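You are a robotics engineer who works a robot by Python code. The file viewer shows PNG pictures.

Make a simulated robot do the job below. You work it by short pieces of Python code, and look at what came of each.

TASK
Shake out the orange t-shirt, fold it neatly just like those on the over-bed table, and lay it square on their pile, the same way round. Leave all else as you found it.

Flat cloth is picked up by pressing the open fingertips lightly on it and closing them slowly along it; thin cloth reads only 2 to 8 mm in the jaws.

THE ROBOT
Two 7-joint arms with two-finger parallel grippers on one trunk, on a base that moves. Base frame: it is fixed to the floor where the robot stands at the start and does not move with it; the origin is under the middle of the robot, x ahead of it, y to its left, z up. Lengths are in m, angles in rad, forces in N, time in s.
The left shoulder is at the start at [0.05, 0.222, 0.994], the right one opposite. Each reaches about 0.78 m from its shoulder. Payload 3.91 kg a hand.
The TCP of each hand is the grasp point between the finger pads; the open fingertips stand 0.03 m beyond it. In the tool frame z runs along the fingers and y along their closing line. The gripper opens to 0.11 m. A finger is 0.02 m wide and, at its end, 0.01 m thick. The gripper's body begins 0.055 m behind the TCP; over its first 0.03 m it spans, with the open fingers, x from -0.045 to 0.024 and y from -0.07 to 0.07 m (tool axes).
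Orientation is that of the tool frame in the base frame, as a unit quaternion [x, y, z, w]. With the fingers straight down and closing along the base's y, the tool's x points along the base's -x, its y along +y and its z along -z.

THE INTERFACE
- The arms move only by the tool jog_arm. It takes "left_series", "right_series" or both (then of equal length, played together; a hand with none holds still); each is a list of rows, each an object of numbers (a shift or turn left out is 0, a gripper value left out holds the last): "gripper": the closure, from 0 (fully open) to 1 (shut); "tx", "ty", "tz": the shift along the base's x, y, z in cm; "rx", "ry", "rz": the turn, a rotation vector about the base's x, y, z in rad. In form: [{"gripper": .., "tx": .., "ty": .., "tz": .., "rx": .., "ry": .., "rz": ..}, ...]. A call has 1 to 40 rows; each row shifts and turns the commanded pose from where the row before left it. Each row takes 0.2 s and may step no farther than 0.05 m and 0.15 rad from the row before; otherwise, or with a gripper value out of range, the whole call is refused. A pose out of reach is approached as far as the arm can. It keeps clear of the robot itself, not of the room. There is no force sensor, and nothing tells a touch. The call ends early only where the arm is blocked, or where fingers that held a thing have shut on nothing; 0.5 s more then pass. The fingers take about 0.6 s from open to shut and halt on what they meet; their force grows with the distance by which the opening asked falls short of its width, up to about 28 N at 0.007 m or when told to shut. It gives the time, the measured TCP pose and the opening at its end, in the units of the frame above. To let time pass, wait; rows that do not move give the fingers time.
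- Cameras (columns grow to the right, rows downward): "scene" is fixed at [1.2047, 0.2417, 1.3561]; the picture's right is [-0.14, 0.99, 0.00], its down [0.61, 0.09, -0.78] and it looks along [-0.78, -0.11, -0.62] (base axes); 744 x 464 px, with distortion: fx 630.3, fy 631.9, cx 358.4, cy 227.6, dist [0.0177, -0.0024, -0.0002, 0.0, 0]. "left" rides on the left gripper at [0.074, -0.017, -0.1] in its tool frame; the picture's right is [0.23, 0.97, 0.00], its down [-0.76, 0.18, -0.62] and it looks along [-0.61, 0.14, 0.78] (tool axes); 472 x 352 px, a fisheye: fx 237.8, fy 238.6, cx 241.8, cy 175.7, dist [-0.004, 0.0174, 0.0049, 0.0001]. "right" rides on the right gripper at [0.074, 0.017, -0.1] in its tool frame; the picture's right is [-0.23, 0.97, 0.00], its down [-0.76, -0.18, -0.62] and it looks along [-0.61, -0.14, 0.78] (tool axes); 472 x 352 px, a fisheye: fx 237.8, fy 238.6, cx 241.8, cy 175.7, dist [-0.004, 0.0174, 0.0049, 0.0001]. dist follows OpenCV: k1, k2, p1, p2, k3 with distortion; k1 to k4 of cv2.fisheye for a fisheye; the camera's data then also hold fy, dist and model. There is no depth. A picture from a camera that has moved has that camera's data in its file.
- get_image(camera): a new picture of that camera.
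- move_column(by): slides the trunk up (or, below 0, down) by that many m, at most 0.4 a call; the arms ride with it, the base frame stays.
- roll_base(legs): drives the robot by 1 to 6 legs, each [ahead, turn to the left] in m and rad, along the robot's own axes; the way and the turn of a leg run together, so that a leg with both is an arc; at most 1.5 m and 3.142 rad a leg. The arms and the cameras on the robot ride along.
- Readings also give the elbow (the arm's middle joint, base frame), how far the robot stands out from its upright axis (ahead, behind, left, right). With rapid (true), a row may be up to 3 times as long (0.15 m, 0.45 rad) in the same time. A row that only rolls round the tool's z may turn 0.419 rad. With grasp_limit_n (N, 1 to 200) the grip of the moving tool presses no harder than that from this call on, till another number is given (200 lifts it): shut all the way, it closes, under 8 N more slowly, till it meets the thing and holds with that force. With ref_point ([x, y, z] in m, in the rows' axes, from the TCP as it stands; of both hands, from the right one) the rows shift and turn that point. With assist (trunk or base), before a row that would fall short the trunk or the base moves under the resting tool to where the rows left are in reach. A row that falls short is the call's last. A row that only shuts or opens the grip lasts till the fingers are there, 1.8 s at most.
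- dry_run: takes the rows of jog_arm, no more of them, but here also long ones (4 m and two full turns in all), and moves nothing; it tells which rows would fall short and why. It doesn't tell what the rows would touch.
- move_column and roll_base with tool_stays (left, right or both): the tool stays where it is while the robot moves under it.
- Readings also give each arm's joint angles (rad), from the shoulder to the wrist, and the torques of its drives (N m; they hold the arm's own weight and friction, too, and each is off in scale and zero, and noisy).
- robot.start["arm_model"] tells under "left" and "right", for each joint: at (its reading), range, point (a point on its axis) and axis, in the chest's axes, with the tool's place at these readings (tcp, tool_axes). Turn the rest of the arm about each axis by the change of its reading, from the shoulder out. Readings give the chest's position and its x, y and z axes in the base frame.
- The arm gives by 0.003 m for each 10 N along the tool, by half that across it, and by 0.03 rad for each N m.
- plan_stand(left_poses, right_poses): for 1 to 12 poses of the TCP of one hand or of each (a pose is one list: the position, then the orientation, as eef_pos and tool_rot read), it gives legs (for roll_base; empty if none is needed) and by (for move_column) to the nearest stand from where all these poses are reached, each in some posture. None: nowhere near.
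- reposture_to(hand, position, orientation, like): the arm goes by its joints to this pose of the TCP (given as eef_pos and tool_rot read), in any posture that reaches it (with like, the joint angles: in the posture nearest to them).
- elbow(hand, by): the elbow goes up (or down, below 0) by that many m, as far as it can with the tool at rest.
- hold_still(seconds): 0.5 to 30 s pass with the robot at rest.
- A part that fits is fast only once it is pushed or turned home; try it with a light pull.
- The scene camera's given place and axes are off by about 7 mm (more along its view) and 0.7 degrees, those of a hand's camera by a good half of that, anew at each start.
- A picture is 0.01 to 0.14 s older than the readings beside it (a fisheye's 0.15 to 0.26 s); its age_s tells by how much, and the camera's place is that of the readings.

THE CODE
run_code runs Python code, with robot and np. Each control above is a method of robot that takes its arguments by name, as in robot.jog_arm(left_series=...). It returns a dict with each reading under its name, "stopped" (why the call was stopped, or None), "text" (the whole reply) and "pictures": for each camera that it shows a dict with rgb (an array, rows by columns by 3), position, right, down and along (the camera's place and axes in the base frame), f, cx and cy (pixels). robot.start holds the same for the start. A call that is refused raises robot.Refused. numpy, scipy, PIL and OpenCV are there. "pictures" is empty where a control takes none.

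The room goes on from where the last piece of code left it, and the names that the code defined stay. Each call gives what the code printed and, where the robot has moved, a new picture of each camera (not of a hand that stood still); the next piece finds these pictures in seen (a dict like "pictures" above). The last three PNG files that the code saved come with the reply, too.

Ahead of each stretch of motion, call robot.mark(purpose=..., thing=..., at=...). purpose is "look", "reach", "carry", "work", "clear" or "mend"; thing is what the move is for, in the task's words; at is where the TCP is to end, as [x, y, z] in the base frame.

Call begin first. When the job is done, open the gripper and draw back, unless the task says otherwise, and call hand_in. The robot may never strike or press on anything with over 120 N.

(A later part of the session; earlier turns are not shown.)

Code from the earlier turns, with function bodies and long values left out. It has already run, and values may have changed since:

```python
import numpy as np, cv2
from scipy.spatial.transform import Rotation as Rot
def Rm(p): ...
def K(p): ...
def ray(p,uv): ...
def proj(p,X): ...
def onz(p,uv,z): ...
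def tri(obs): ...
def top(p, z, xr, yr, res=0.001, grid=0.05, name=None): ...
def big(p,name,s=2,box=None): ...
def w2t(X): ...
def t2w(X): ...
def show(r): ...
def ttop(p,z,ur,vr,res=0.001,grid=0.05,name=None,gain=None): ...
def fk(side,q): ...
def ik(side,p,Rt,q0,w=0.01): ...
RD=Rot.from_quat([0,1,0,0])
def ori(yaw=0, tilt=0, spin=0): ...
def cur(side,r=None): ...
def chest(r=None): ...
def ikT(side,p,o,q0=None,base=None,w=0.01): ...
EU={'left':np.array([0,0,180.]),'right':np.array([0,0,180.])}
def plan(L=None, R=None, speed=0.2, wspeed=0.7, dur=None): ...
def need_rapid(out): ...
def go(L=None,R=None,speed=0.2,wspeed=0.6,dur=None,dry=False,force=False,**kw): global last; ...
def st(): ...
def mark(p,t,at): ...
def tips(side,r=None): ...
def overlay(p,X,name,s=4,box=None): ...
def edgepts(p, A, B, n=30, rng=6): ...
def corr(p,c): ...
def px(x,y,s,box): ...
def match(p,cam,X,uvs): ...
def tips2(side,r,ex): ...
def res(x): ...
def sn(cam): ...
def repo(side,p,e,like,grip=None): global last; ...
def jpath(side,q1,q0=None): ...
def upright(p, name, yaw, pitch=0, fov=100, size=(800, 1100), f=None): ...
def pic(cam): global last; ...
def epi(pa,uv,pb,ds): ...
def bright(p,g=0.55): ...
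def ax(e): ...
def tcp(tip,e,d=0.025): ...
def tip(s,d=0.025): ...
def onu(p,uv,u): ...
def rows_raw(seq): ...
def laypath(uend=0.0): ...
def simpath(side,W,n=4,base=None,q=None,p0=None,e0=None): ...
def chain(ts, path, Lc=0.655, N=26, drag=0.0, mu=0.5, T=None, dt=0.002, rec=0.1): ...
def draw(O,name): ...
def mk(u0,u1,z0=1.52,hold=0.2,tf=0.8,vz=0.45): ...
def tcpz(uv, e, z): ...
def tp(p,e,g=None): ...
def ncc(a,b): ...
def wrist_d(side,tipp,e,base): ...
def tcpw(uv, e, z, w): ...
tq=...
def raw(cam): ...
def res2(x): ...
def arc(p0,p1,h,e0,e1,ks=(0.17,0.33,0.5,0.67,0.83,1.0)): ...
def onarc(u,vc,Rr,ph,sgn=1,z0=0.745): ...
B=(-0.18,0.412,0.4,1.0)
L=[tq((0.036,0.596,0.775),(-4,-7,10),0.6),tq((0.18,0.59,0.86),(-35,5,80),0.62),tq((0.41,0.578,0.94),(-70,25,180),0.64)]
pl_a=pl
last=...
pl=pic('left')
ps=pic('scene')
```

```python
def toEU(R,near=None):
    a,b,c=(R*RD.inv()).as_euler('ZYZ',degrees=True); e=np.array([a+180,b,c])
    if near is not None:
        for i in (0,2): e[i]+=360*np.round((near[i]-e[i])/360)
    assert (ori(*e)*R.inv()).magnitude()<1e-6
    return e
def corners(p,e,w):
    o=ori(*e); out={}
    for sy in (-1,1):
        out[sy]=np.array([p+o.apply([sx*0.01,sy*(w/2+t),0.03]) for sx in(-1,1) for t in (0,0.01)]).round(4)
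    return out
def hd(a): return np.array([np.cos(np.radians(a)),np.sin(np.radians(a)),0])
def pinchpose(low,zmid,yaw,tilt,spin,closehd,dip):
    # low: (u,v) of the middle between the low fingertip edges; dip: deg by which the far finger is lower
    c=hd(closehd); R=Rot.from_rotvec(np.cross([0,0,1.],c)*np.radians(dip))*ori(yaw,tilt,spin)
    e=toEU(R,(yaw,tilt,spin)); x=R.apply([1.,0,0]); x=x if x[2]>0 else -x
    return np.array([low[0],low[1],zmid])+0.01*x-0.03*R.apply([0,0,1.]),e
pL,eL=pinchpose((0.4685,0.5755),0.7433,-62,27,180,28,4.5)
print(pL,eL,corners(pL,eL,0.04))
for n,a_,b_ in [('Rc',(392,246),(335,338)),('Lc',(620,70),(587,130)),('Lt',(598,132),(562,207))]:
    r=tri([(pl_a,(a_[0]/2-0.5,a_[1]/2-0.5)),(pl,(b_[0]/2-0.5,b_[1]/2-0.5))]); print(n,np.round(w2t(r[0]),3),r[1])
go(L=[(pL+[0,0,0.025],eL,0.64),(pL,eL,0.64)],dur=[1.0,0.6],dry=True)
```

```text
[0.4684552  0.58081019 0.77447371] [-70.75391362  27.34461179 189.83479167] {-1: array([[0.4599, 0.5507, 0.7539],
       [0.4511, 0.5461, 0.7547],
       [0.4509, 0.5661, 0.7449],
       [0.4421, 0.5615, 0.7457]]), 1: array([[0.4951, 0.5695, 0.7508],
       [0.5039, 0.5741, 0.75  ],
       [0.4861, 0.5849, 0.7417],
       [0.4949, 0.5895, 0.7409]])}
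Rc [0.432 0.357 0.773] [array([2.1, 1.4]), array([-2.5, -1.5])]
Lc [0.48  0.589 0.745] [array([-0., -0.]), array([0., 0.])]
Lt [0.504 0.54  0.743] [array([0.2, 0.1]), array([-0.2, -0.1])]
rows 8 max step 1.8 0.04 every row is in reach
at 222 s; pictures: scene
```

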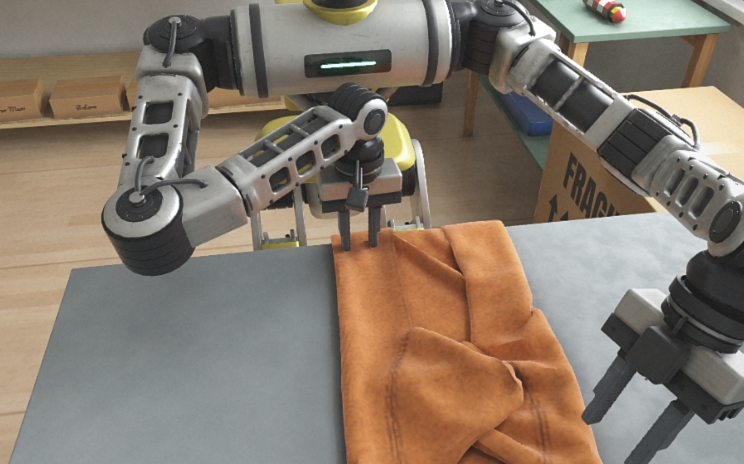

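```python
mark('reach','orange t-shirt (left shoulder)',pL)
go(L=[(pL+[0,0,0.025],eL,0.64),(pL,eL,0.64)],dur=[0.9,0.7])
p_,o_=cur('left'); print(corners(p_,toEU(o_),last['left_width']))
pl=pic('left'); big(pl,'l.png',4,(140,30,380,200))
```

```text
t 224.0 stopped None | L [0.4684 0.5813 0.7744] 0.0409 | R [0.0256 0.4121 0.7761] 0.0294 | chest [-0.176  0.412  0.99 ] hd -0.1
  qL [1.283, 0.284, -0.841, 0.628, 1.299, -1.449, -0.871] qR [1.319, 0.168, -1.513, 2.325, -1.74, 1.744, 2.079] oerr [np.float64(0.2), np.float64(0.6)]
{-1: array([[0.4593, 0.551 , 0.754 ],
       [0.4505, 0.5463, 0.7548],
       [0.4503, 0.5664, 0.7449],
       [0.4415, 0.5617, 0.7457]]), 1: array([[0.4954, 0.5701, 0.7506],
       [0.5042, 0.5747, 0.7498],
       [0.4864, 0.5855, 0.7416],
       [0.4952, 0.5901, 0.7407]])}
at 224 s; pictures: scene, left, l.png
```

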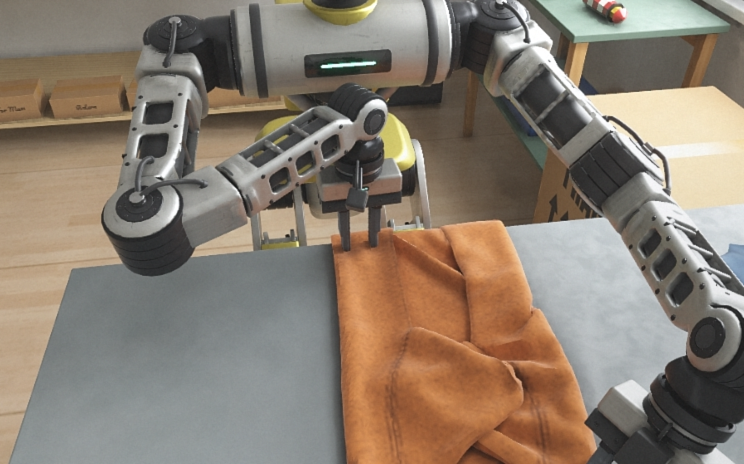

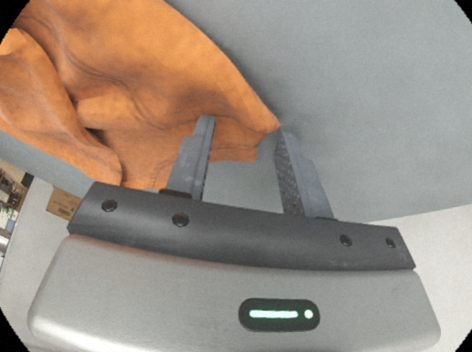

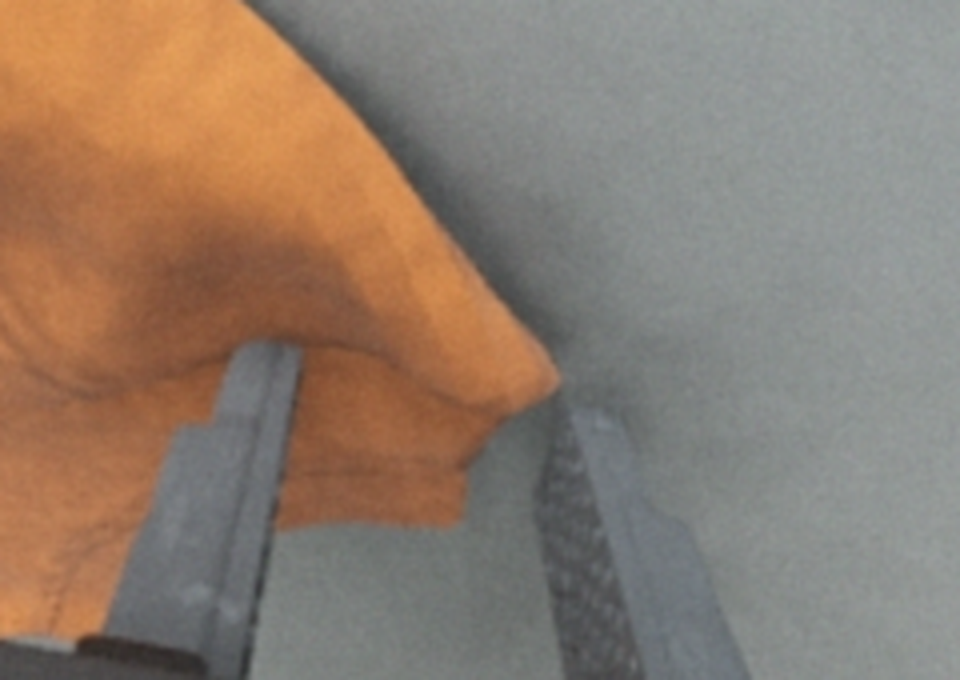

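```python
p_,o_=cur('left')
go(L=[(p_+[0,0,-0.0004],None,0.82),(p_+[0,0,-0.0002],None,1.0),(p_+[0,0,-0.0002],None,1.0)],dur=[0.7,0.7,0.4])
pl=pic('left'); big(pl,'l.png',4,(140,30,380,200))
```

```text
t 232.8 stopped None | L [0.469  0.5806 0.7743] 0.0022 | R [0.0256 0.412  0.7761] 0.0294 | chest [-0.176  0.412  0.99 ] hd -0.1
  qL [1.283, 0.283, -0.843, 0.632, 1.293, -1.445, -0.864] qR [1.319, 0.168, -1.513, 2.325, -1.74, 1.744, 2.079] oerr [np.float64(0.1), np.float64(0.6)]
at 233 s; pictures: scene, left, l.png
```

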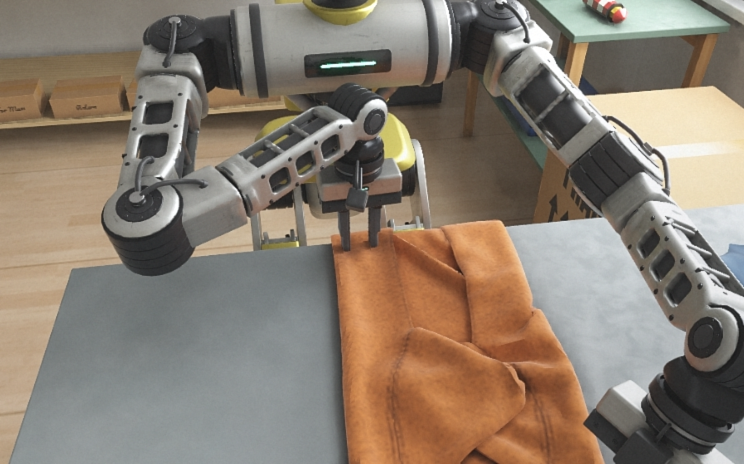

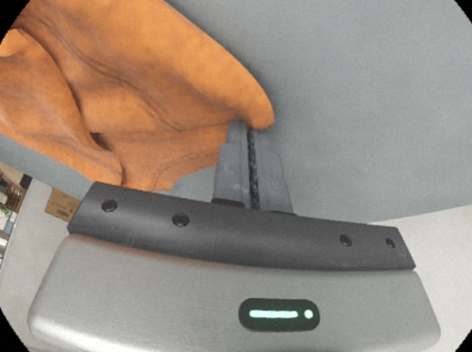

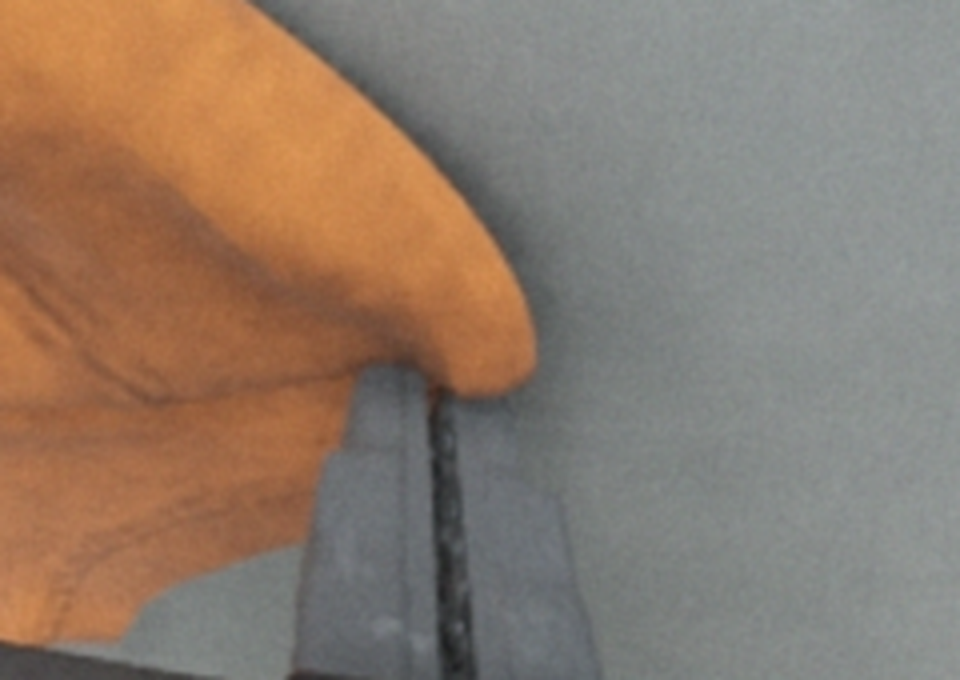

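```python
EU['right']=np.array([3.,0,0])
R=[tq((0.032,0.411,0.775),(6,0,0),0.72),tq((0.18,0.385,0.85),(30,8,0),0.68),tq((0.425,0.36,0.84),(62,27,0),0.62)]
simpath('right',R)
mark('reach','orange t-shirt (right shoulder)',tcp((0.445,0.355,0.745),(62,27,0),0.03))
go(R=R,dur=[0.4,1.2,1.6])
pr=pic('right'); pr_a=pr; ps=pic('scene')
big(pr,'r.png',2); ttop(pr,0.746,(0.25,0.6),(0.25,0.7),res=0.0006,name='a.png');
```

```text
right [0.032 0.411 0.805] [ 1.37  0.16 -1.43  2.32 -1.64  1.79  2.03] 0.0 0.0 [0.166 0.163 0.935]
right [0.176 0.383 0.88 ] [ 1.52  0.39 -1.24  2.04 -1.6   1.81  1.1 ] 0.0 0.0 [0.157 0.094 0.982]
right [0.419 0.348 0.867] [ 1.45  0.37 -1.17  1.16 -1.67  1.4  -0.34] 0.0 0.0 [0.158 0.1   0.963]
t 236.5 stopped None | L [0.4691 0.5807 0.7743] 0.0022 | R [0.4185 0.3479 0.8662] 0.0417 | chest [-0.176  0.412  0.986] hd -0.1
  qL [1.288, 0.284, -0.841, 0.637, 1.293, -1.452, -0.859] qR [1.491, 0.377, -1.234, 1.147, -1.611, 1.381, -0.344] oerr [np.float64(0.1), np.float64(0.5)]
at 237 s; pictures: scene, right, r.png, a.png
```

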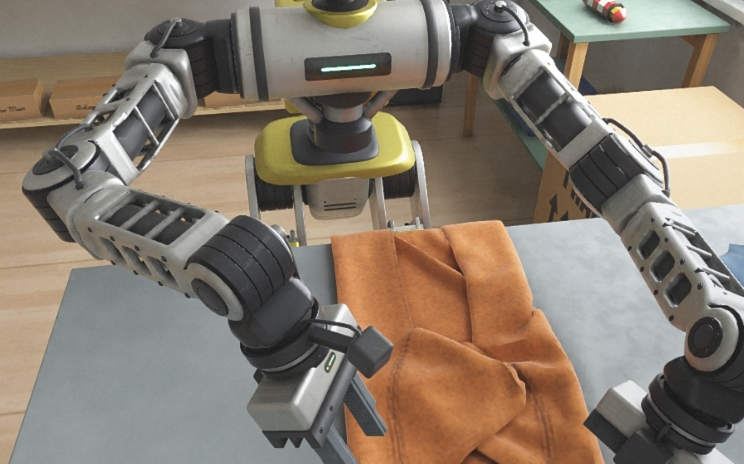

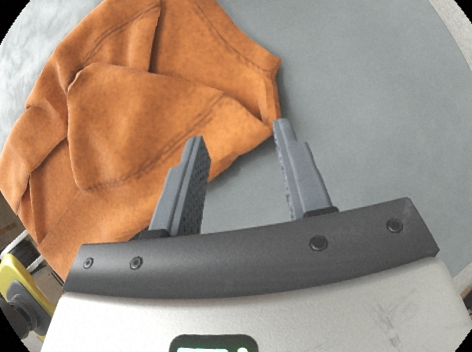

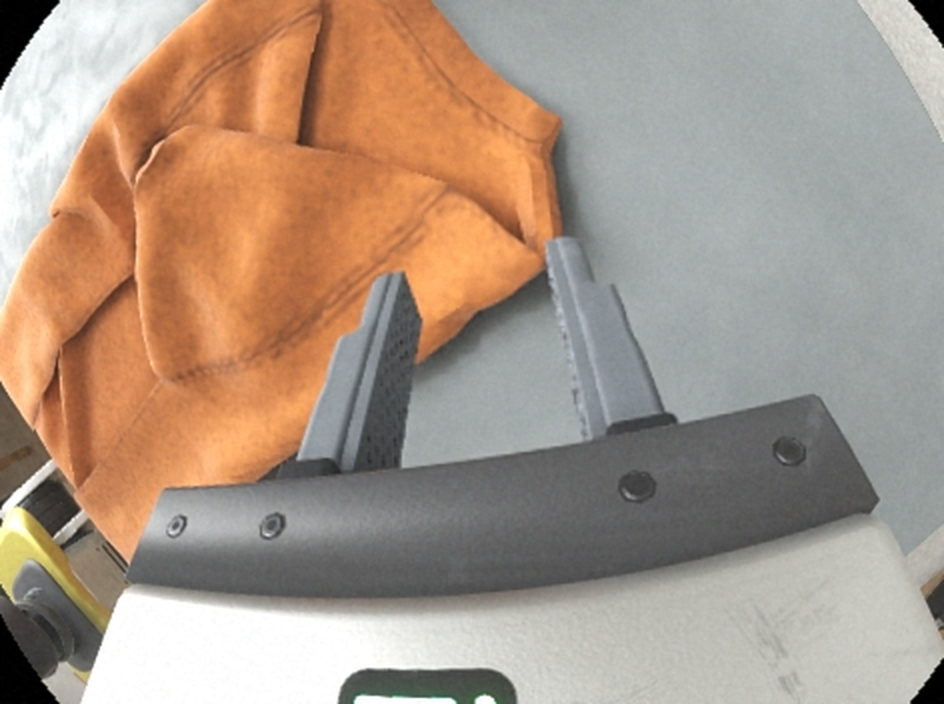

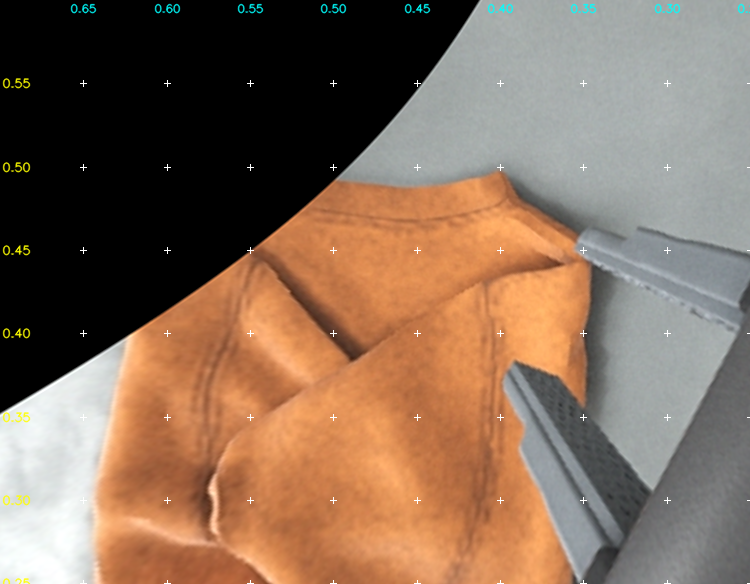

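```python
r=tri([(pl_a,(392/2-0.5,246/2-0.5)),(pr,(546/2-0.5,266/2-0.5))]); print(np.round(w2t(r[0]),3),r[1])
pR,eR=pinchpose((0.440,0.352),0.7433,62,27,0,-28,4.0)
print(pR,eR,corners(pR,eR,0.048))
go(R=[(pR+[0,0,0.035],eR,0.565)],dur=[0.9])
pr=pic('right'); big(pr,'r.png',4,(130,50,370,220)); pr_b=pr
pl=pic('left'); big(pl,'l.png',2)
```

```text
[0.437 0.345 0.761] [array([3.3, 0.7]), array([-3.8,  5.2])]
[0.43971492 0.34681757 0.77449393] [69.7956035  27.2726487  -8.75628626] {-1: array([[0.4189, 0.3632, 0.745 ],
       [0.4101, 0.3679, 0.7457],
       [0.4278, 0.3787, 0.754 ],
       [0.419 , 0.3834, 0.7547]]), 1: array([[0.4611, 0.3408, 0.7416],
       [0.4699, 0.3361, 0.7409],
       [0.4701, 0.3562, 0.7507],
       [0.4789, 0.3515, 0.75  ]])}
t 238.8 stopped None | L [0.4692 0.5807 0.7742] 0.0022 | R [0.4406 0.3469 0.8105] 0.0476 | chest [-0.176  0.412  0.986] hd -0.1
  qL [1.288, 0.284, -0.841, 0.637, 1.293, -1.452, -0.859] qR [1.41, 0.302, -1.237, 0.942, -1.588, 1.314, -0.485] oerr [np.float64(0.1), np.float64(0.4)]
at 239 s; pictures: scene, right, r.png, l.png
```

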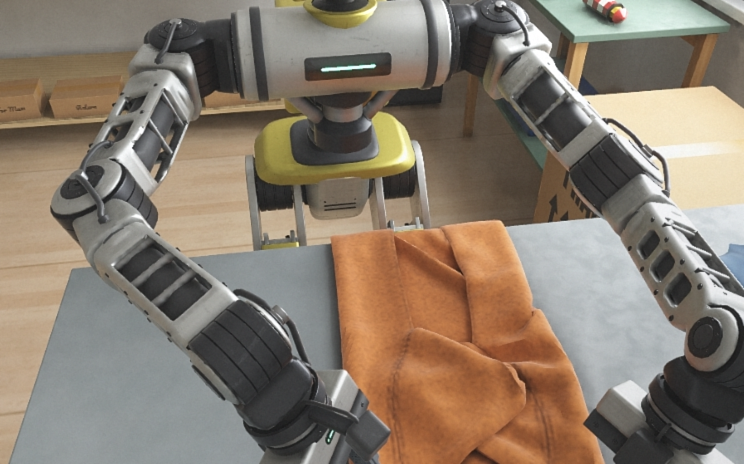

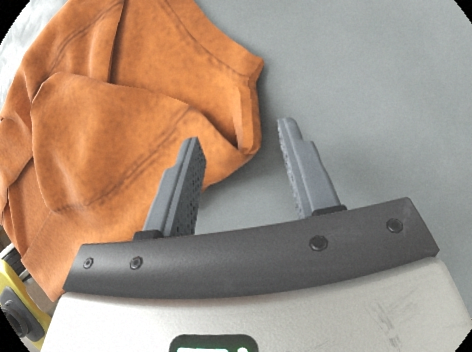

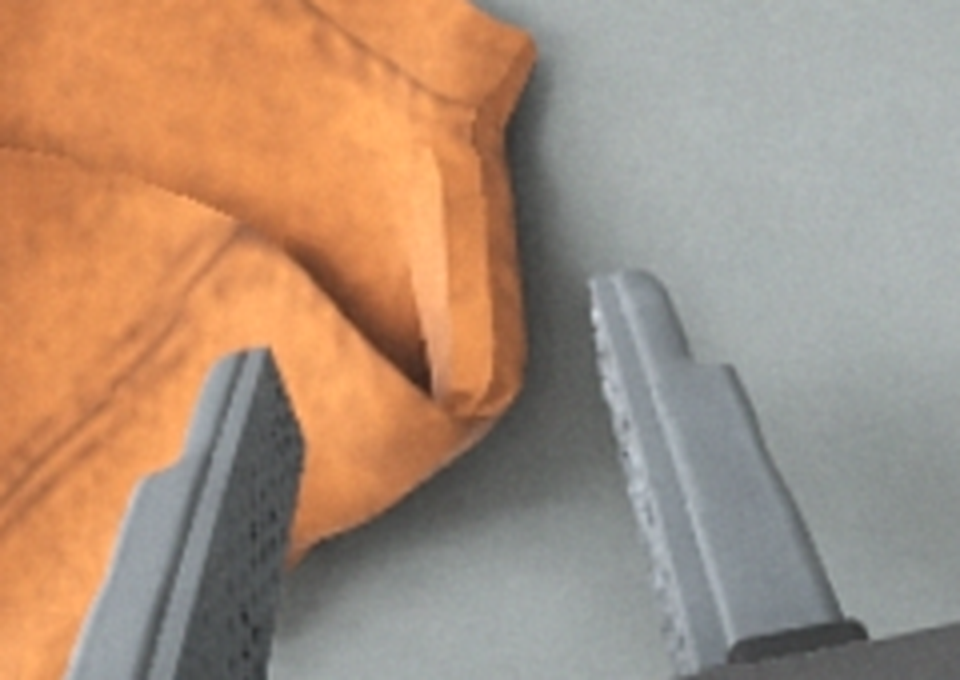

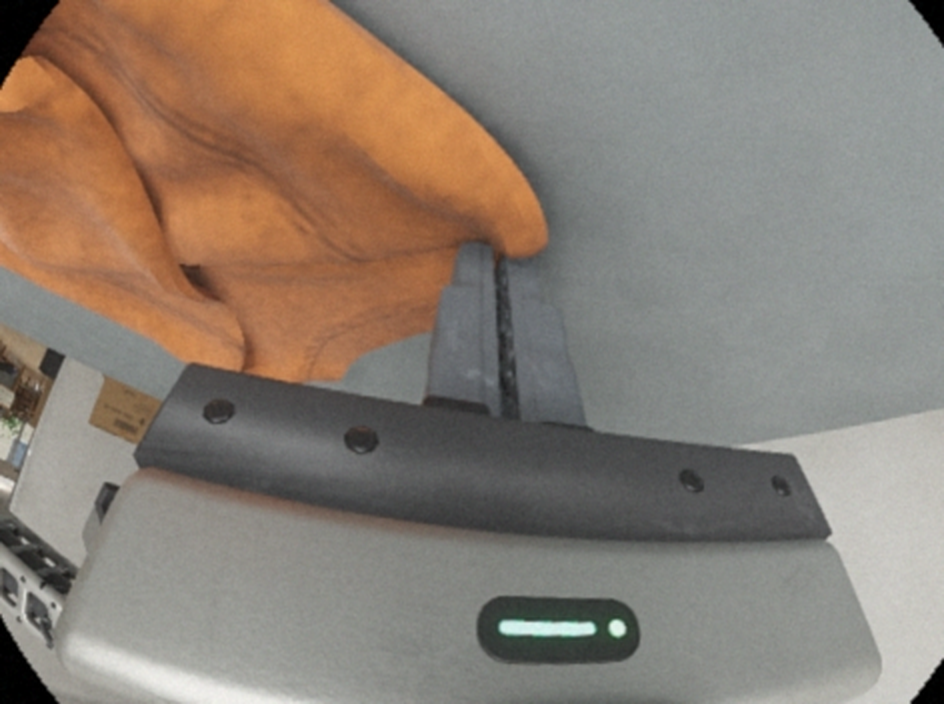

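```python
r=tri([(pr_a,(546/2-0.5,266/2-0.5)),(pr_b,px(492,420,4,(130,50,370,220)))]); print(np.round(w2t(r[0]),3),r[1])
pR,eR=pinchpose((0.438,0.353),0.7433,62,27,0,-28,4.0)
go(R=[(pR+[0,0,0.006],eR,0.565),(pR,eR,0.565)],dur=[0.6,0.4])
pr=pic('right'); big(pr,'a.png',4,(130,50,370,220))
p_,o_=cur('right'); print(corners(p_,toEU(o_),last['right_width']))
```

```text
[0.443 0.347 0.765] [array([-0.1, -0.1]), array([0.1, 0.1])]
t 240.3 stopped None | L [0.4691 0.5807 0.7743] 0.0022 | R [0.4377 0.3481 0.7744] 0.0476 | chest [-0.176  0.412  0.986] hd -0.1
  qL [1.288, 0.284, -0.841, 0.637, 1.293, -1.452, -0.859] qR [1.349, 0.302, -1.253, 0.939, -1.602, 1.26, -0.504] oerr [np.float64(0.1), np.float64(0.3)]
{-1: array([[0.4169, 0.3645, 0.745 ],
       [0.4081, 0.3692, 0.7457],
       [0.4259, 0.3799, 0.7541],
       [0.4171, 0.3846, 0.7548]]), 1: array([[0.4588, 0.3422, 0.7415],
       [0.4676, 0.3375, 0.7407],
       [0.4678, 0.3576, 0.7505],
       [0.4766, 0.3529, 0.7498]])}
at 240 s; pictures: scene, right, a.png
```

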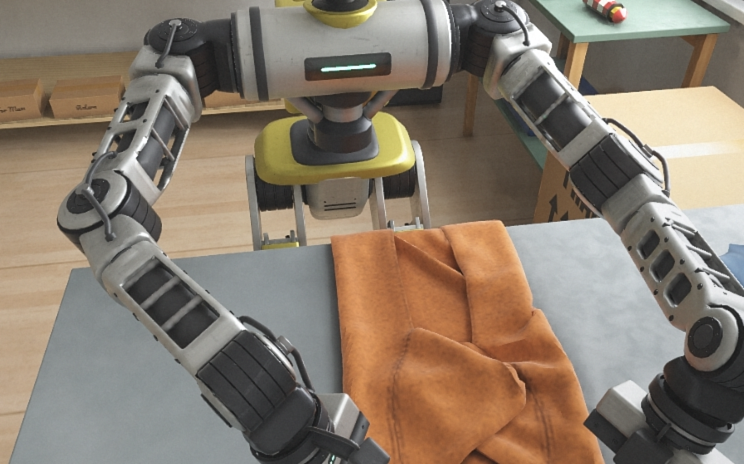

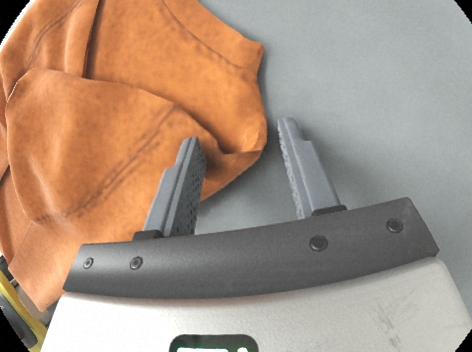

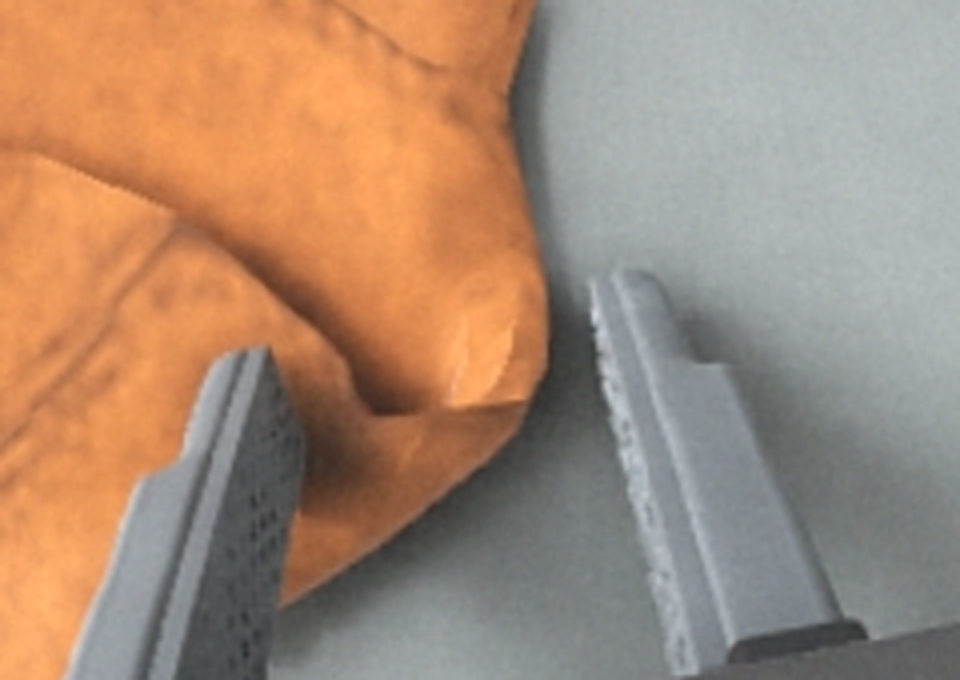

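```python
p_,o_=cur('right')
go(R=[(p_+[0,0,-0.0004],None,0.79),(p_+[0,0,0.0002],None,1.0),(p_+[0,0,0.0002],None,1.0)],dur=[0.7,0.7,0.4])
pr=pic('right'); big(pr,'a.png',4,(130,50,370,220))
if last['right_width']>0.0018:
    pl_,_=cur('left'); pr_,_=cur('right')
    mark('work','orange t-shirt (half fold)',(0.03,0.5,0.78))
    go(L=[(pl_+[-0.006,-0.002,0.05],EU['left']+[-4,0,0],1.0)],R=[(pr_+[0.0,0.0,0.05],EU['right']+[4,0,0],1.0)],dur=[1.0])
    pr=pic('right'); pl=pic('left'); big(pl,'l.png',2); big(pr,'r.png',2)
```

```text
t 248.2 stopped None | L [0.4691 0.5807 0.7743] 0.0022 | R [0.4375 0.3487 0.7755] 0.0048 | chest [-0.176  0.412  0.986] hd -0.1
  qL [1.288, 0.284, -0.841, 0.637, 1.293, -1.452, -0.859] qR [1.349, 0.304, -1.253, 0.946, -1.604, 1.255, -0.499] oerr [np.float64(0.3), np.float64(0.3)]
t 249.6 stopped None | L [0.463  0.5791 0.8242] 0.0022 | R [0.4378 0.3477 0.8243] 0.0045 | chest [-0.176  0.412  0.986] hd -0.1
  qL [1.368, 0.286, -0.824, 0.649, 1.309, -1.571, -0.881] qR [1.436, 0.286, -1.225, 0.904, -1.552, 1.368, -0.571] oerr [np.float64(0.3), np.float64(0.2)]
at 250 s; pictures: scene, right, left, a.png, l.png, r.png
```

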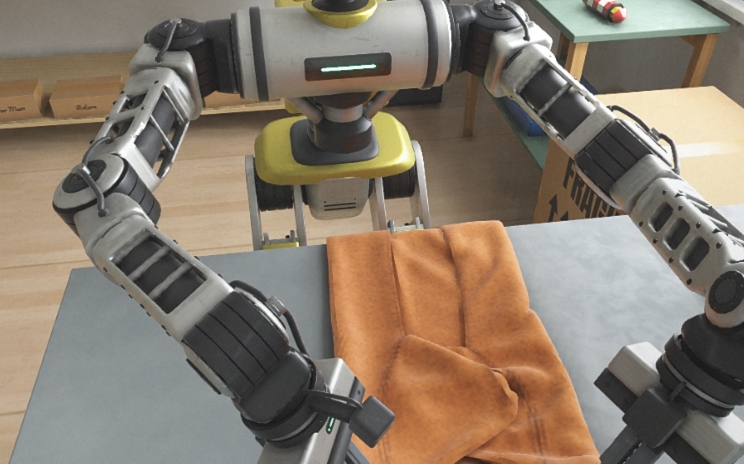

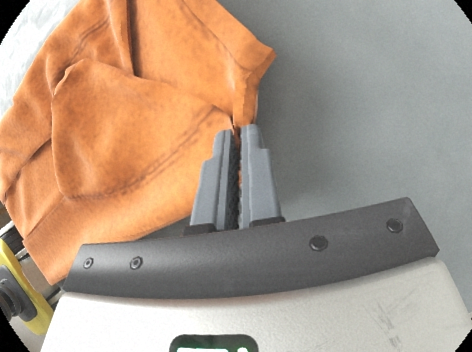

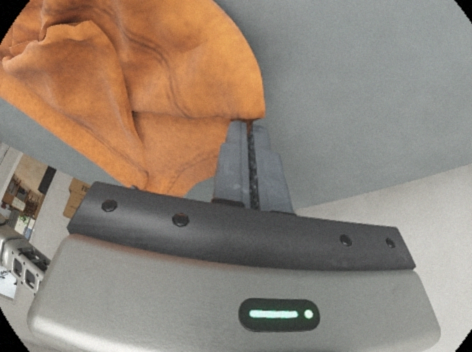

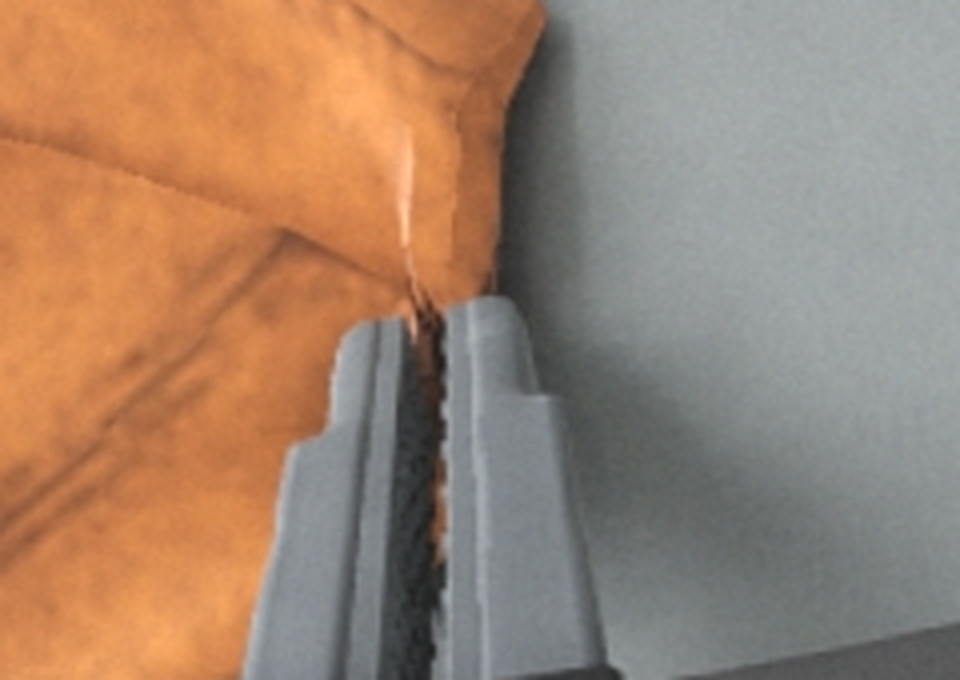

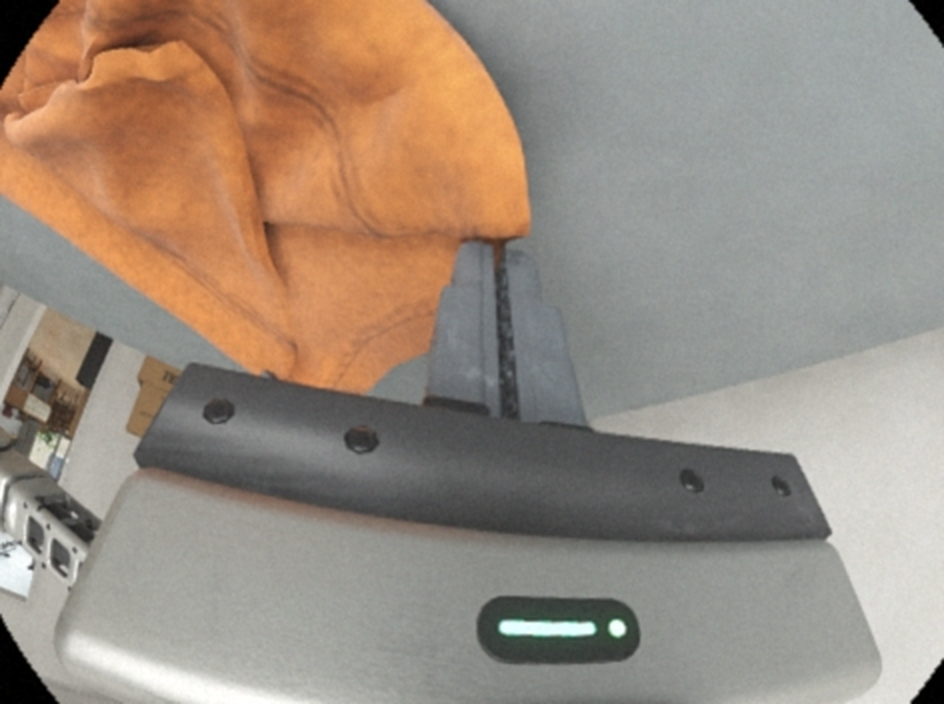

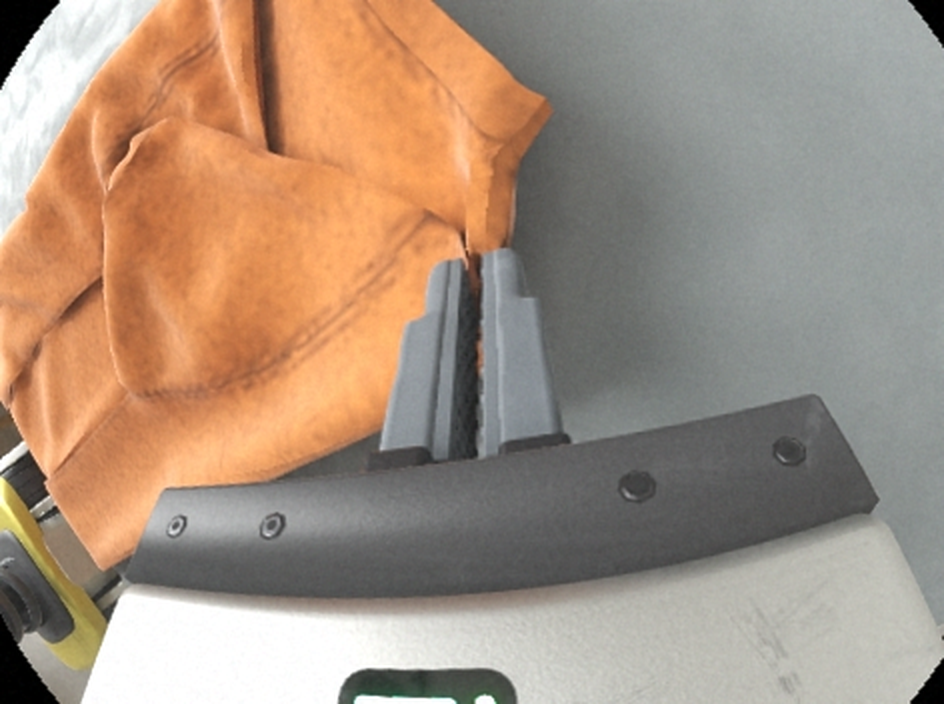

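```python
def foldEU(side,phi,lean=27,near=None):
    e0=(-90,lean,180) if side=='left' else (90,lean,0)
    return toEU(Rot.from_euler('y',-phi,degrees=True)*ori(*e0),near if near is not None else e0)
for ph in (0,20,40,60,80,90): print(ph,foldEU('left',ph).round(0),foldEU('right',ph).round(0))
print(EU,tip('left',0.03),tip('right',0.03))
L=[tq((0.482,0.609,0.872),foldEU('left',18))]; R=[tq((0.472,0.395,0.855),foldEU('right',18))]
qL=simpath('left',L); qR=simpath('right',R)
go(L=L,R=R,dur=[1.2],dry=True)
B=(-0.416,0.412,0,1.11)
for s,v,dz,q in (('left',0.612,0,qL),('right',0.398,-0.018,qR)):
    W=[tq((0.19,v,1.01+dz),foldEU(s,35)),tq((0.11,v,0.93+dz/2),foldEU(s,55)),tq((0.05,v,0.83),foldEU(s,72)),tq((0.025,v,0.762),foldEU(s,82))]
    p0=tcp((0.24,v,1.03+dz),foldEU(s,18),0.03)
    simpath(s,W,base=B,q=q,p0=p0,e0=foldEU(s,18))
```

```text
0 [-90.  27. 180.] [90. 27.  0.]
20 [-56.  33. 141.] [56. 33. 39.]
40 [-38.  47. 118.] [38. 47. 62.]
60 [-30.  64. 105.] [30. 64. 75.]
80 [-27.  81.  95.] [27. 81. 85.]
90 [-27.  90.  90.] [27. 90. 90.]
{'left': array([-74.75391362,  27.34461179, 189.83479167]), 'right': array([73.7956035 , 27.2726487 , -8.75628626])} [0.46651056 0.56580226 0.79751785] [0.44153907 0.3608762  0.79763014]
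left [0.474 0.623 0.897] [ 1.43  0.41 -0.79  0.77  1.33 -1.56 -1.39] 0.0 0.0 [0.151 0.741 0.962]
right [0.464 0.381 0.88 ] [ 1.53  0.21 -1.22  0.85 -1.61  1.29 -1.04] 0.0 0.0 [0.17  0.149 0.981]
rows 6 max step 1.9 0.12 every row is in reach
left [0.175 0.626 1.032] [ 1.15  0.72 -0.68  1.51  1.3  -1.37 -1.17] 0.0 0.0 [-0.149  0.822  1.029]
left [0.088 0.626 0.945] [ 0.52  1.04 -0.55  2.08  0.97 -0.8  -1.02] 0.0 0.0 [-0.272  0.886  0.98 ]
left [0.025 0.626 0.838] [-0.19  0.88 -0.31  2.1   0.37 -0.26 -1.05] 0.0 0.0 [-0.383  0.86   0.916]
left [-0.001  0.626  0.766] [-0.32  0.68 -0.31  1.85  0.21  0.15 -1.21] 0.0 0.0 [-0.422  0.817  0.881]
right [0.175 0.384 1.014] [ 1.46  0.46 -1.26  1.48 -1.9   1.09 -0.7 ] 0.0 0.0 [-0.092  0.075  1.084]
right [0.088 0.384 0.936] [ 1.12  0.65 -1.33  2.03 -2.7   0.98 -0.29] 0.0 0.0 [-0.14   0.025  1.005]
right [0.025 0.384 0.838] [-0.26 -0.31 -0.2   2.06 -2.78  0.72 -2.15] 0.0 0.0 [-0.419  0.284  0.832]
right [-0.001  0.384  0.766] [-0.29  0.04 -0.4   1.82 -2.49  0.12 -2.24] 0.0 0.0 [-0.434  0.186  0.819]
at 250 s; pictures: scene
```

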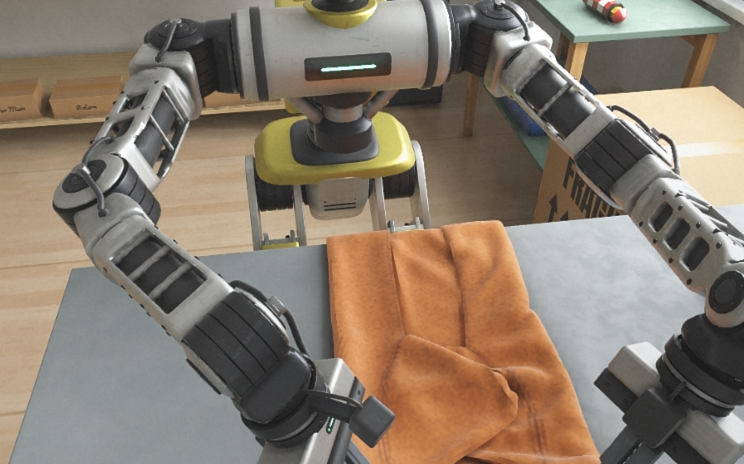

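```python
L=[tq((0.482,0.595,0.88),foldEU('left',16)),tq((0.486,0.611,0.985),foldEU('left',32,29))]
R=[tq((0.468,0.384,0.865),foldEU('right',16)),tq((0.480,0.398,0.967),foldEU('right',32,29))]
qL=simpath('left',L); qR=simpath('right',R)
go(L=L,R=R,dur=[1.0,1.2],dry=True)
for B in [(-0.43,0.412,0,0.986),(-0.48,0.412,0,0.986),(-0.48,0.412,0,0.92)]:
  print(B)
  for s,v,dz,q in (('left',0.612,0,qL),('right',0.398,-0.018,qR)):
    ln=(lambda x: x) if s=='right' else (lambda x: 30)
    W=[tq((0.23,v,1.02+dz),foldEU(s,36,ln(30))),tq((0.17,v,0.99+dz),foldEU(s,45,ln(33))),tq((0.11,v,0.93+dz/2),foldEU(s,55,ln(36))),tq((0.05,v,0.83),foldEU(s,70,ln(40))),tq((0.025,v,0.762),foldEU(s,78,ln(40)))]
    p0=tcp((0.24,v,1.02+dz),foldEU(s,32,29),0.03)
    simpath(s,W,base=B,q=q,p0=p0,e0=foldEU(s,32,29))
```

```text
left [0.475 0.609 0.906] [ 1.48  0.36 -0.8   0.7   1.33 -1.59 -1.38] 0.0 0.0 [0.157 0.727 0.974]
left [0.472 0.626 1.007] [ 1.54  0.47 -0.73  0.92  1.34 -1.53 -1.37] 0.0 0.0 [0.144 0.76  0.993]
right [0.461 0.37  0.891] [ 1.55  0.22 -1.21  0.84 -1.58  1.34 -1.05] 0.0 0.0 [0.17  0.145 0.987]
right [0.466 0.383 0.989] [ 1.67  0.27 -1.18  1.   -1.66  1.24 -1.  ] 0.0 0.0 [0.165 0.13  1.021]
rows 11 max step 2.1 0.14 every row is in reach
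(-0.43, 0.412, 0, 0.986)
left [0.215 0.627 1.041] [ 1.58  0.49 -0.7   0.95  1.34 -1.53 -1.38] 0.0 0.0 [-0.111  0.762  1.003]
left [0.152 0.627 1.008] [ 1.28  0.74 -0.62  1.55  1.35 -1.39 -1.18] 0.0 0.0 [-0.157  0.827  0.937]
left [0.089 0.627 0.945] [ 0.88  1.   -0.51  2.    1.26 -1.08 -1.09] 0.0 0.0 [-0.238  0.88   0.893]
left [0.026 0.627 0.839] [ 0.08  1.15 -0.26  2.28  0.73 -0.49 -0.96] 0.0 0.0 [-0.351  0.904  0.861]
left [-0.     0.627  0.767] [-0.26  0.96 -0.19  2.21  0.44 -0.21 -1.08] 0.0 0.0 [-0.406  0.875  0.812]
right [0.215 0.383 1.023] [ 1.71  0.26 -1.16  0.98 -1.66  1.22 -1.02] 0.0 0.0 [-0.092  0.131  1.035]
right [0.152 0.382 0.99 ] [ 1.57  0.52 -1.18  1.56 -1.85  1.06 -0.76] 0.0 0.0 [-0.112  0.058  0.994]
right [0.09  0.38  0.935] [ 1.37  0.7  -1.2   1.98 -2.21  0.91 -0.53] 0.0 0.0 [-0.144  0.012  0.945]
right [0.028 0.379 0.838] [ 0.63  0.71 -0.91  2.22 -2.81  0.75 -0.7 ] 0.0 0.0 [-0.23   0.009  0.803]
right [0.003 0.379 0.767] [ 0.06  0.44 -0.58  2.15 -2.81  0.52 -1.34] 0.0 0.0 [-0.346  0.072  0.714]
(-0.48, 0.412, 0, 0.986)
left [0.215 0.627 1.041] [ 1.81  0.24 -0.76  0.25  1.32 -1.42 -1.73] 0.0 0.0 [-0.149  0.69   1.07 ]
left [0.152 0.627 1.008] [ 1.38  0.63 -0.68  1.28  1.33 -1.35 -1.32] 0.0 0.0 [-0.184  0.8    0.954]
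left [0.089 0.627 0.945] [ 1.    0.89 -0.6   1.79  1.26 -1.07 -1.2 ] 0.0 0.0 [-0.255  0.858  0.893]
left [0.026 0.627 0.839] [ 0.37  1.07 -0.47  2.1   0.85 -0.5  -1.09] 0.0 0.0 [-0.359  0.891  0.851]
left [-0.     0.627  0.767] [ 0.02  0.95 -0.37  2.05  0.57 -0.22 -1.16] 0.0 0.0 [-0.408  0.872  0.807]
right [0.215 0.383 1.023] [ 1.79  0.   -1.12  0.39 -1.61  1.2  -1.37] 0.0 0.0 [-0.141  0.207  1.058]
right [0.152 0.382 0.99 ] [ 1.58  0.41 -1.18  1.29 -1.79  1.03 -0.94] 0.0 0.0 [-0.15   0.088  0.996]
right [0.09  0.38  0.935] [ 1.38  0.62 -1.2   1.76 -2.12  0.84 -0.7 ] 0.0 0.0 [-0.181  0.031  0.946]
right [0.028 0.379 0.838] [ 0.91  0.74 -1.14  2.03 -2.8   0.6  -0.54] 0.0 0.0 [-0.241  0.003  0.849]
right [0.003 0.379 0.767] [ 0.29  0.5  -0.69  1.99 -2.81  0.45 -1.18] 0.0 0.0 [-0.339  0.057  0.735]
(-0.48, 0.412, 0, 0.92)
left [0.215 0.627 1.041] [ 1.95  0.19 -0.77  0.14  1.31 -1.43 -1.73] 0.0124 0.058 [-0.162  0.677  1.044]
left [0.152 0.627 1.008] [ 1.96  0.2  -0.72  0.08  1.32 -1.54 -1.87] 0.0375 0.178 [-0.164  0.681  1.046]
left [0.089 0.627 0.945] [ 1.86  0.26 -0.57  0.08  1.3  -1.64 -2.09] 0.0933 0.443 [-0.157  0.7    1.02 ]
left [0.026 0.627 0.839] [ 1.48  0.39 -0.13  0.08  1.4  -1.66 -2.75] 0.1482 0.701 [-0.153  0.746  0.915]
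left [-0.     0.627  0.767] [ 0.2  -0.19  0.46  2.18  0.84 -1.39 -2.28] 0.0 0.0 [-0.354  0.586  0.636]
right [0.215 0.383 1.023] [ 1.94 -0.11 -1.1   0.14 -1.57  1.25 -1.46] 0.0098 0.044 [-0.159  0.239  1.035]
right [0.152 0.382 0.99 ] [ 1.71  0.35 -1.15  1.16 -1.71  1.12 -0.99] 0.0 0.0 [-0.148  0.104  0.969]
right [0.09  0.38  0.935] [ 1.53  0.6  -1.17  1.71 -1.98  0.93 -0.73] 0.0 0.0 [-0.173  0.038  0.917]
right [0.028 0.379 0.838] [ 1.12  0.76 -1.16  2.08 -2.62  0.7  -0.53] 0.0 0.0 [-0.221 -0.002  0.827]
right [0.003 0.379 0.767] [ 0.46  0.57 -0.74  2.12 -2.81  0.63 -1.  ] 0.0 0.0 [-0.302  0.04   0.696]
at 250 s; pictures: scene
```

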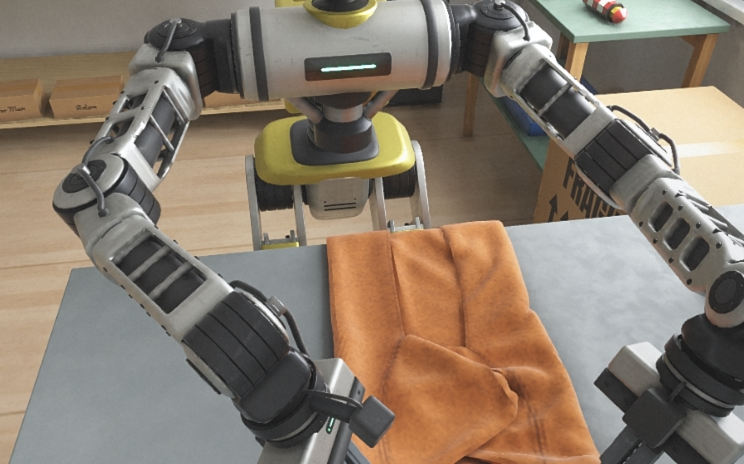

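```python
go(L=L,R=R,dur=[1.1,1.3])
ps=pic('scene'); pl=pic('left'); pr=pic('right')
big(ps,'s.png',2); big(pl,'l.png',2); big(pr,'r.png',2)
```

```text
t 252.7 stopped None | L [0.4726 0.6254 1.0066] 0.0022 | R [0.4657 0.3833 0.9896] 0.0045 | chest [-0.176  0.412  0.988] hd -0.1
  qL [1.536, 0.475, -0.728, 0.925, 1.339, -1.527, -1.37] qR [1.665, 0.269, -1.183, 1.004, -1.663, 1.237, -0.993] oerr [np.float64(0.2), np.float64(0.2)]
at 254 s; pictures: scene, right, left, s.png, l.png, r.png
```

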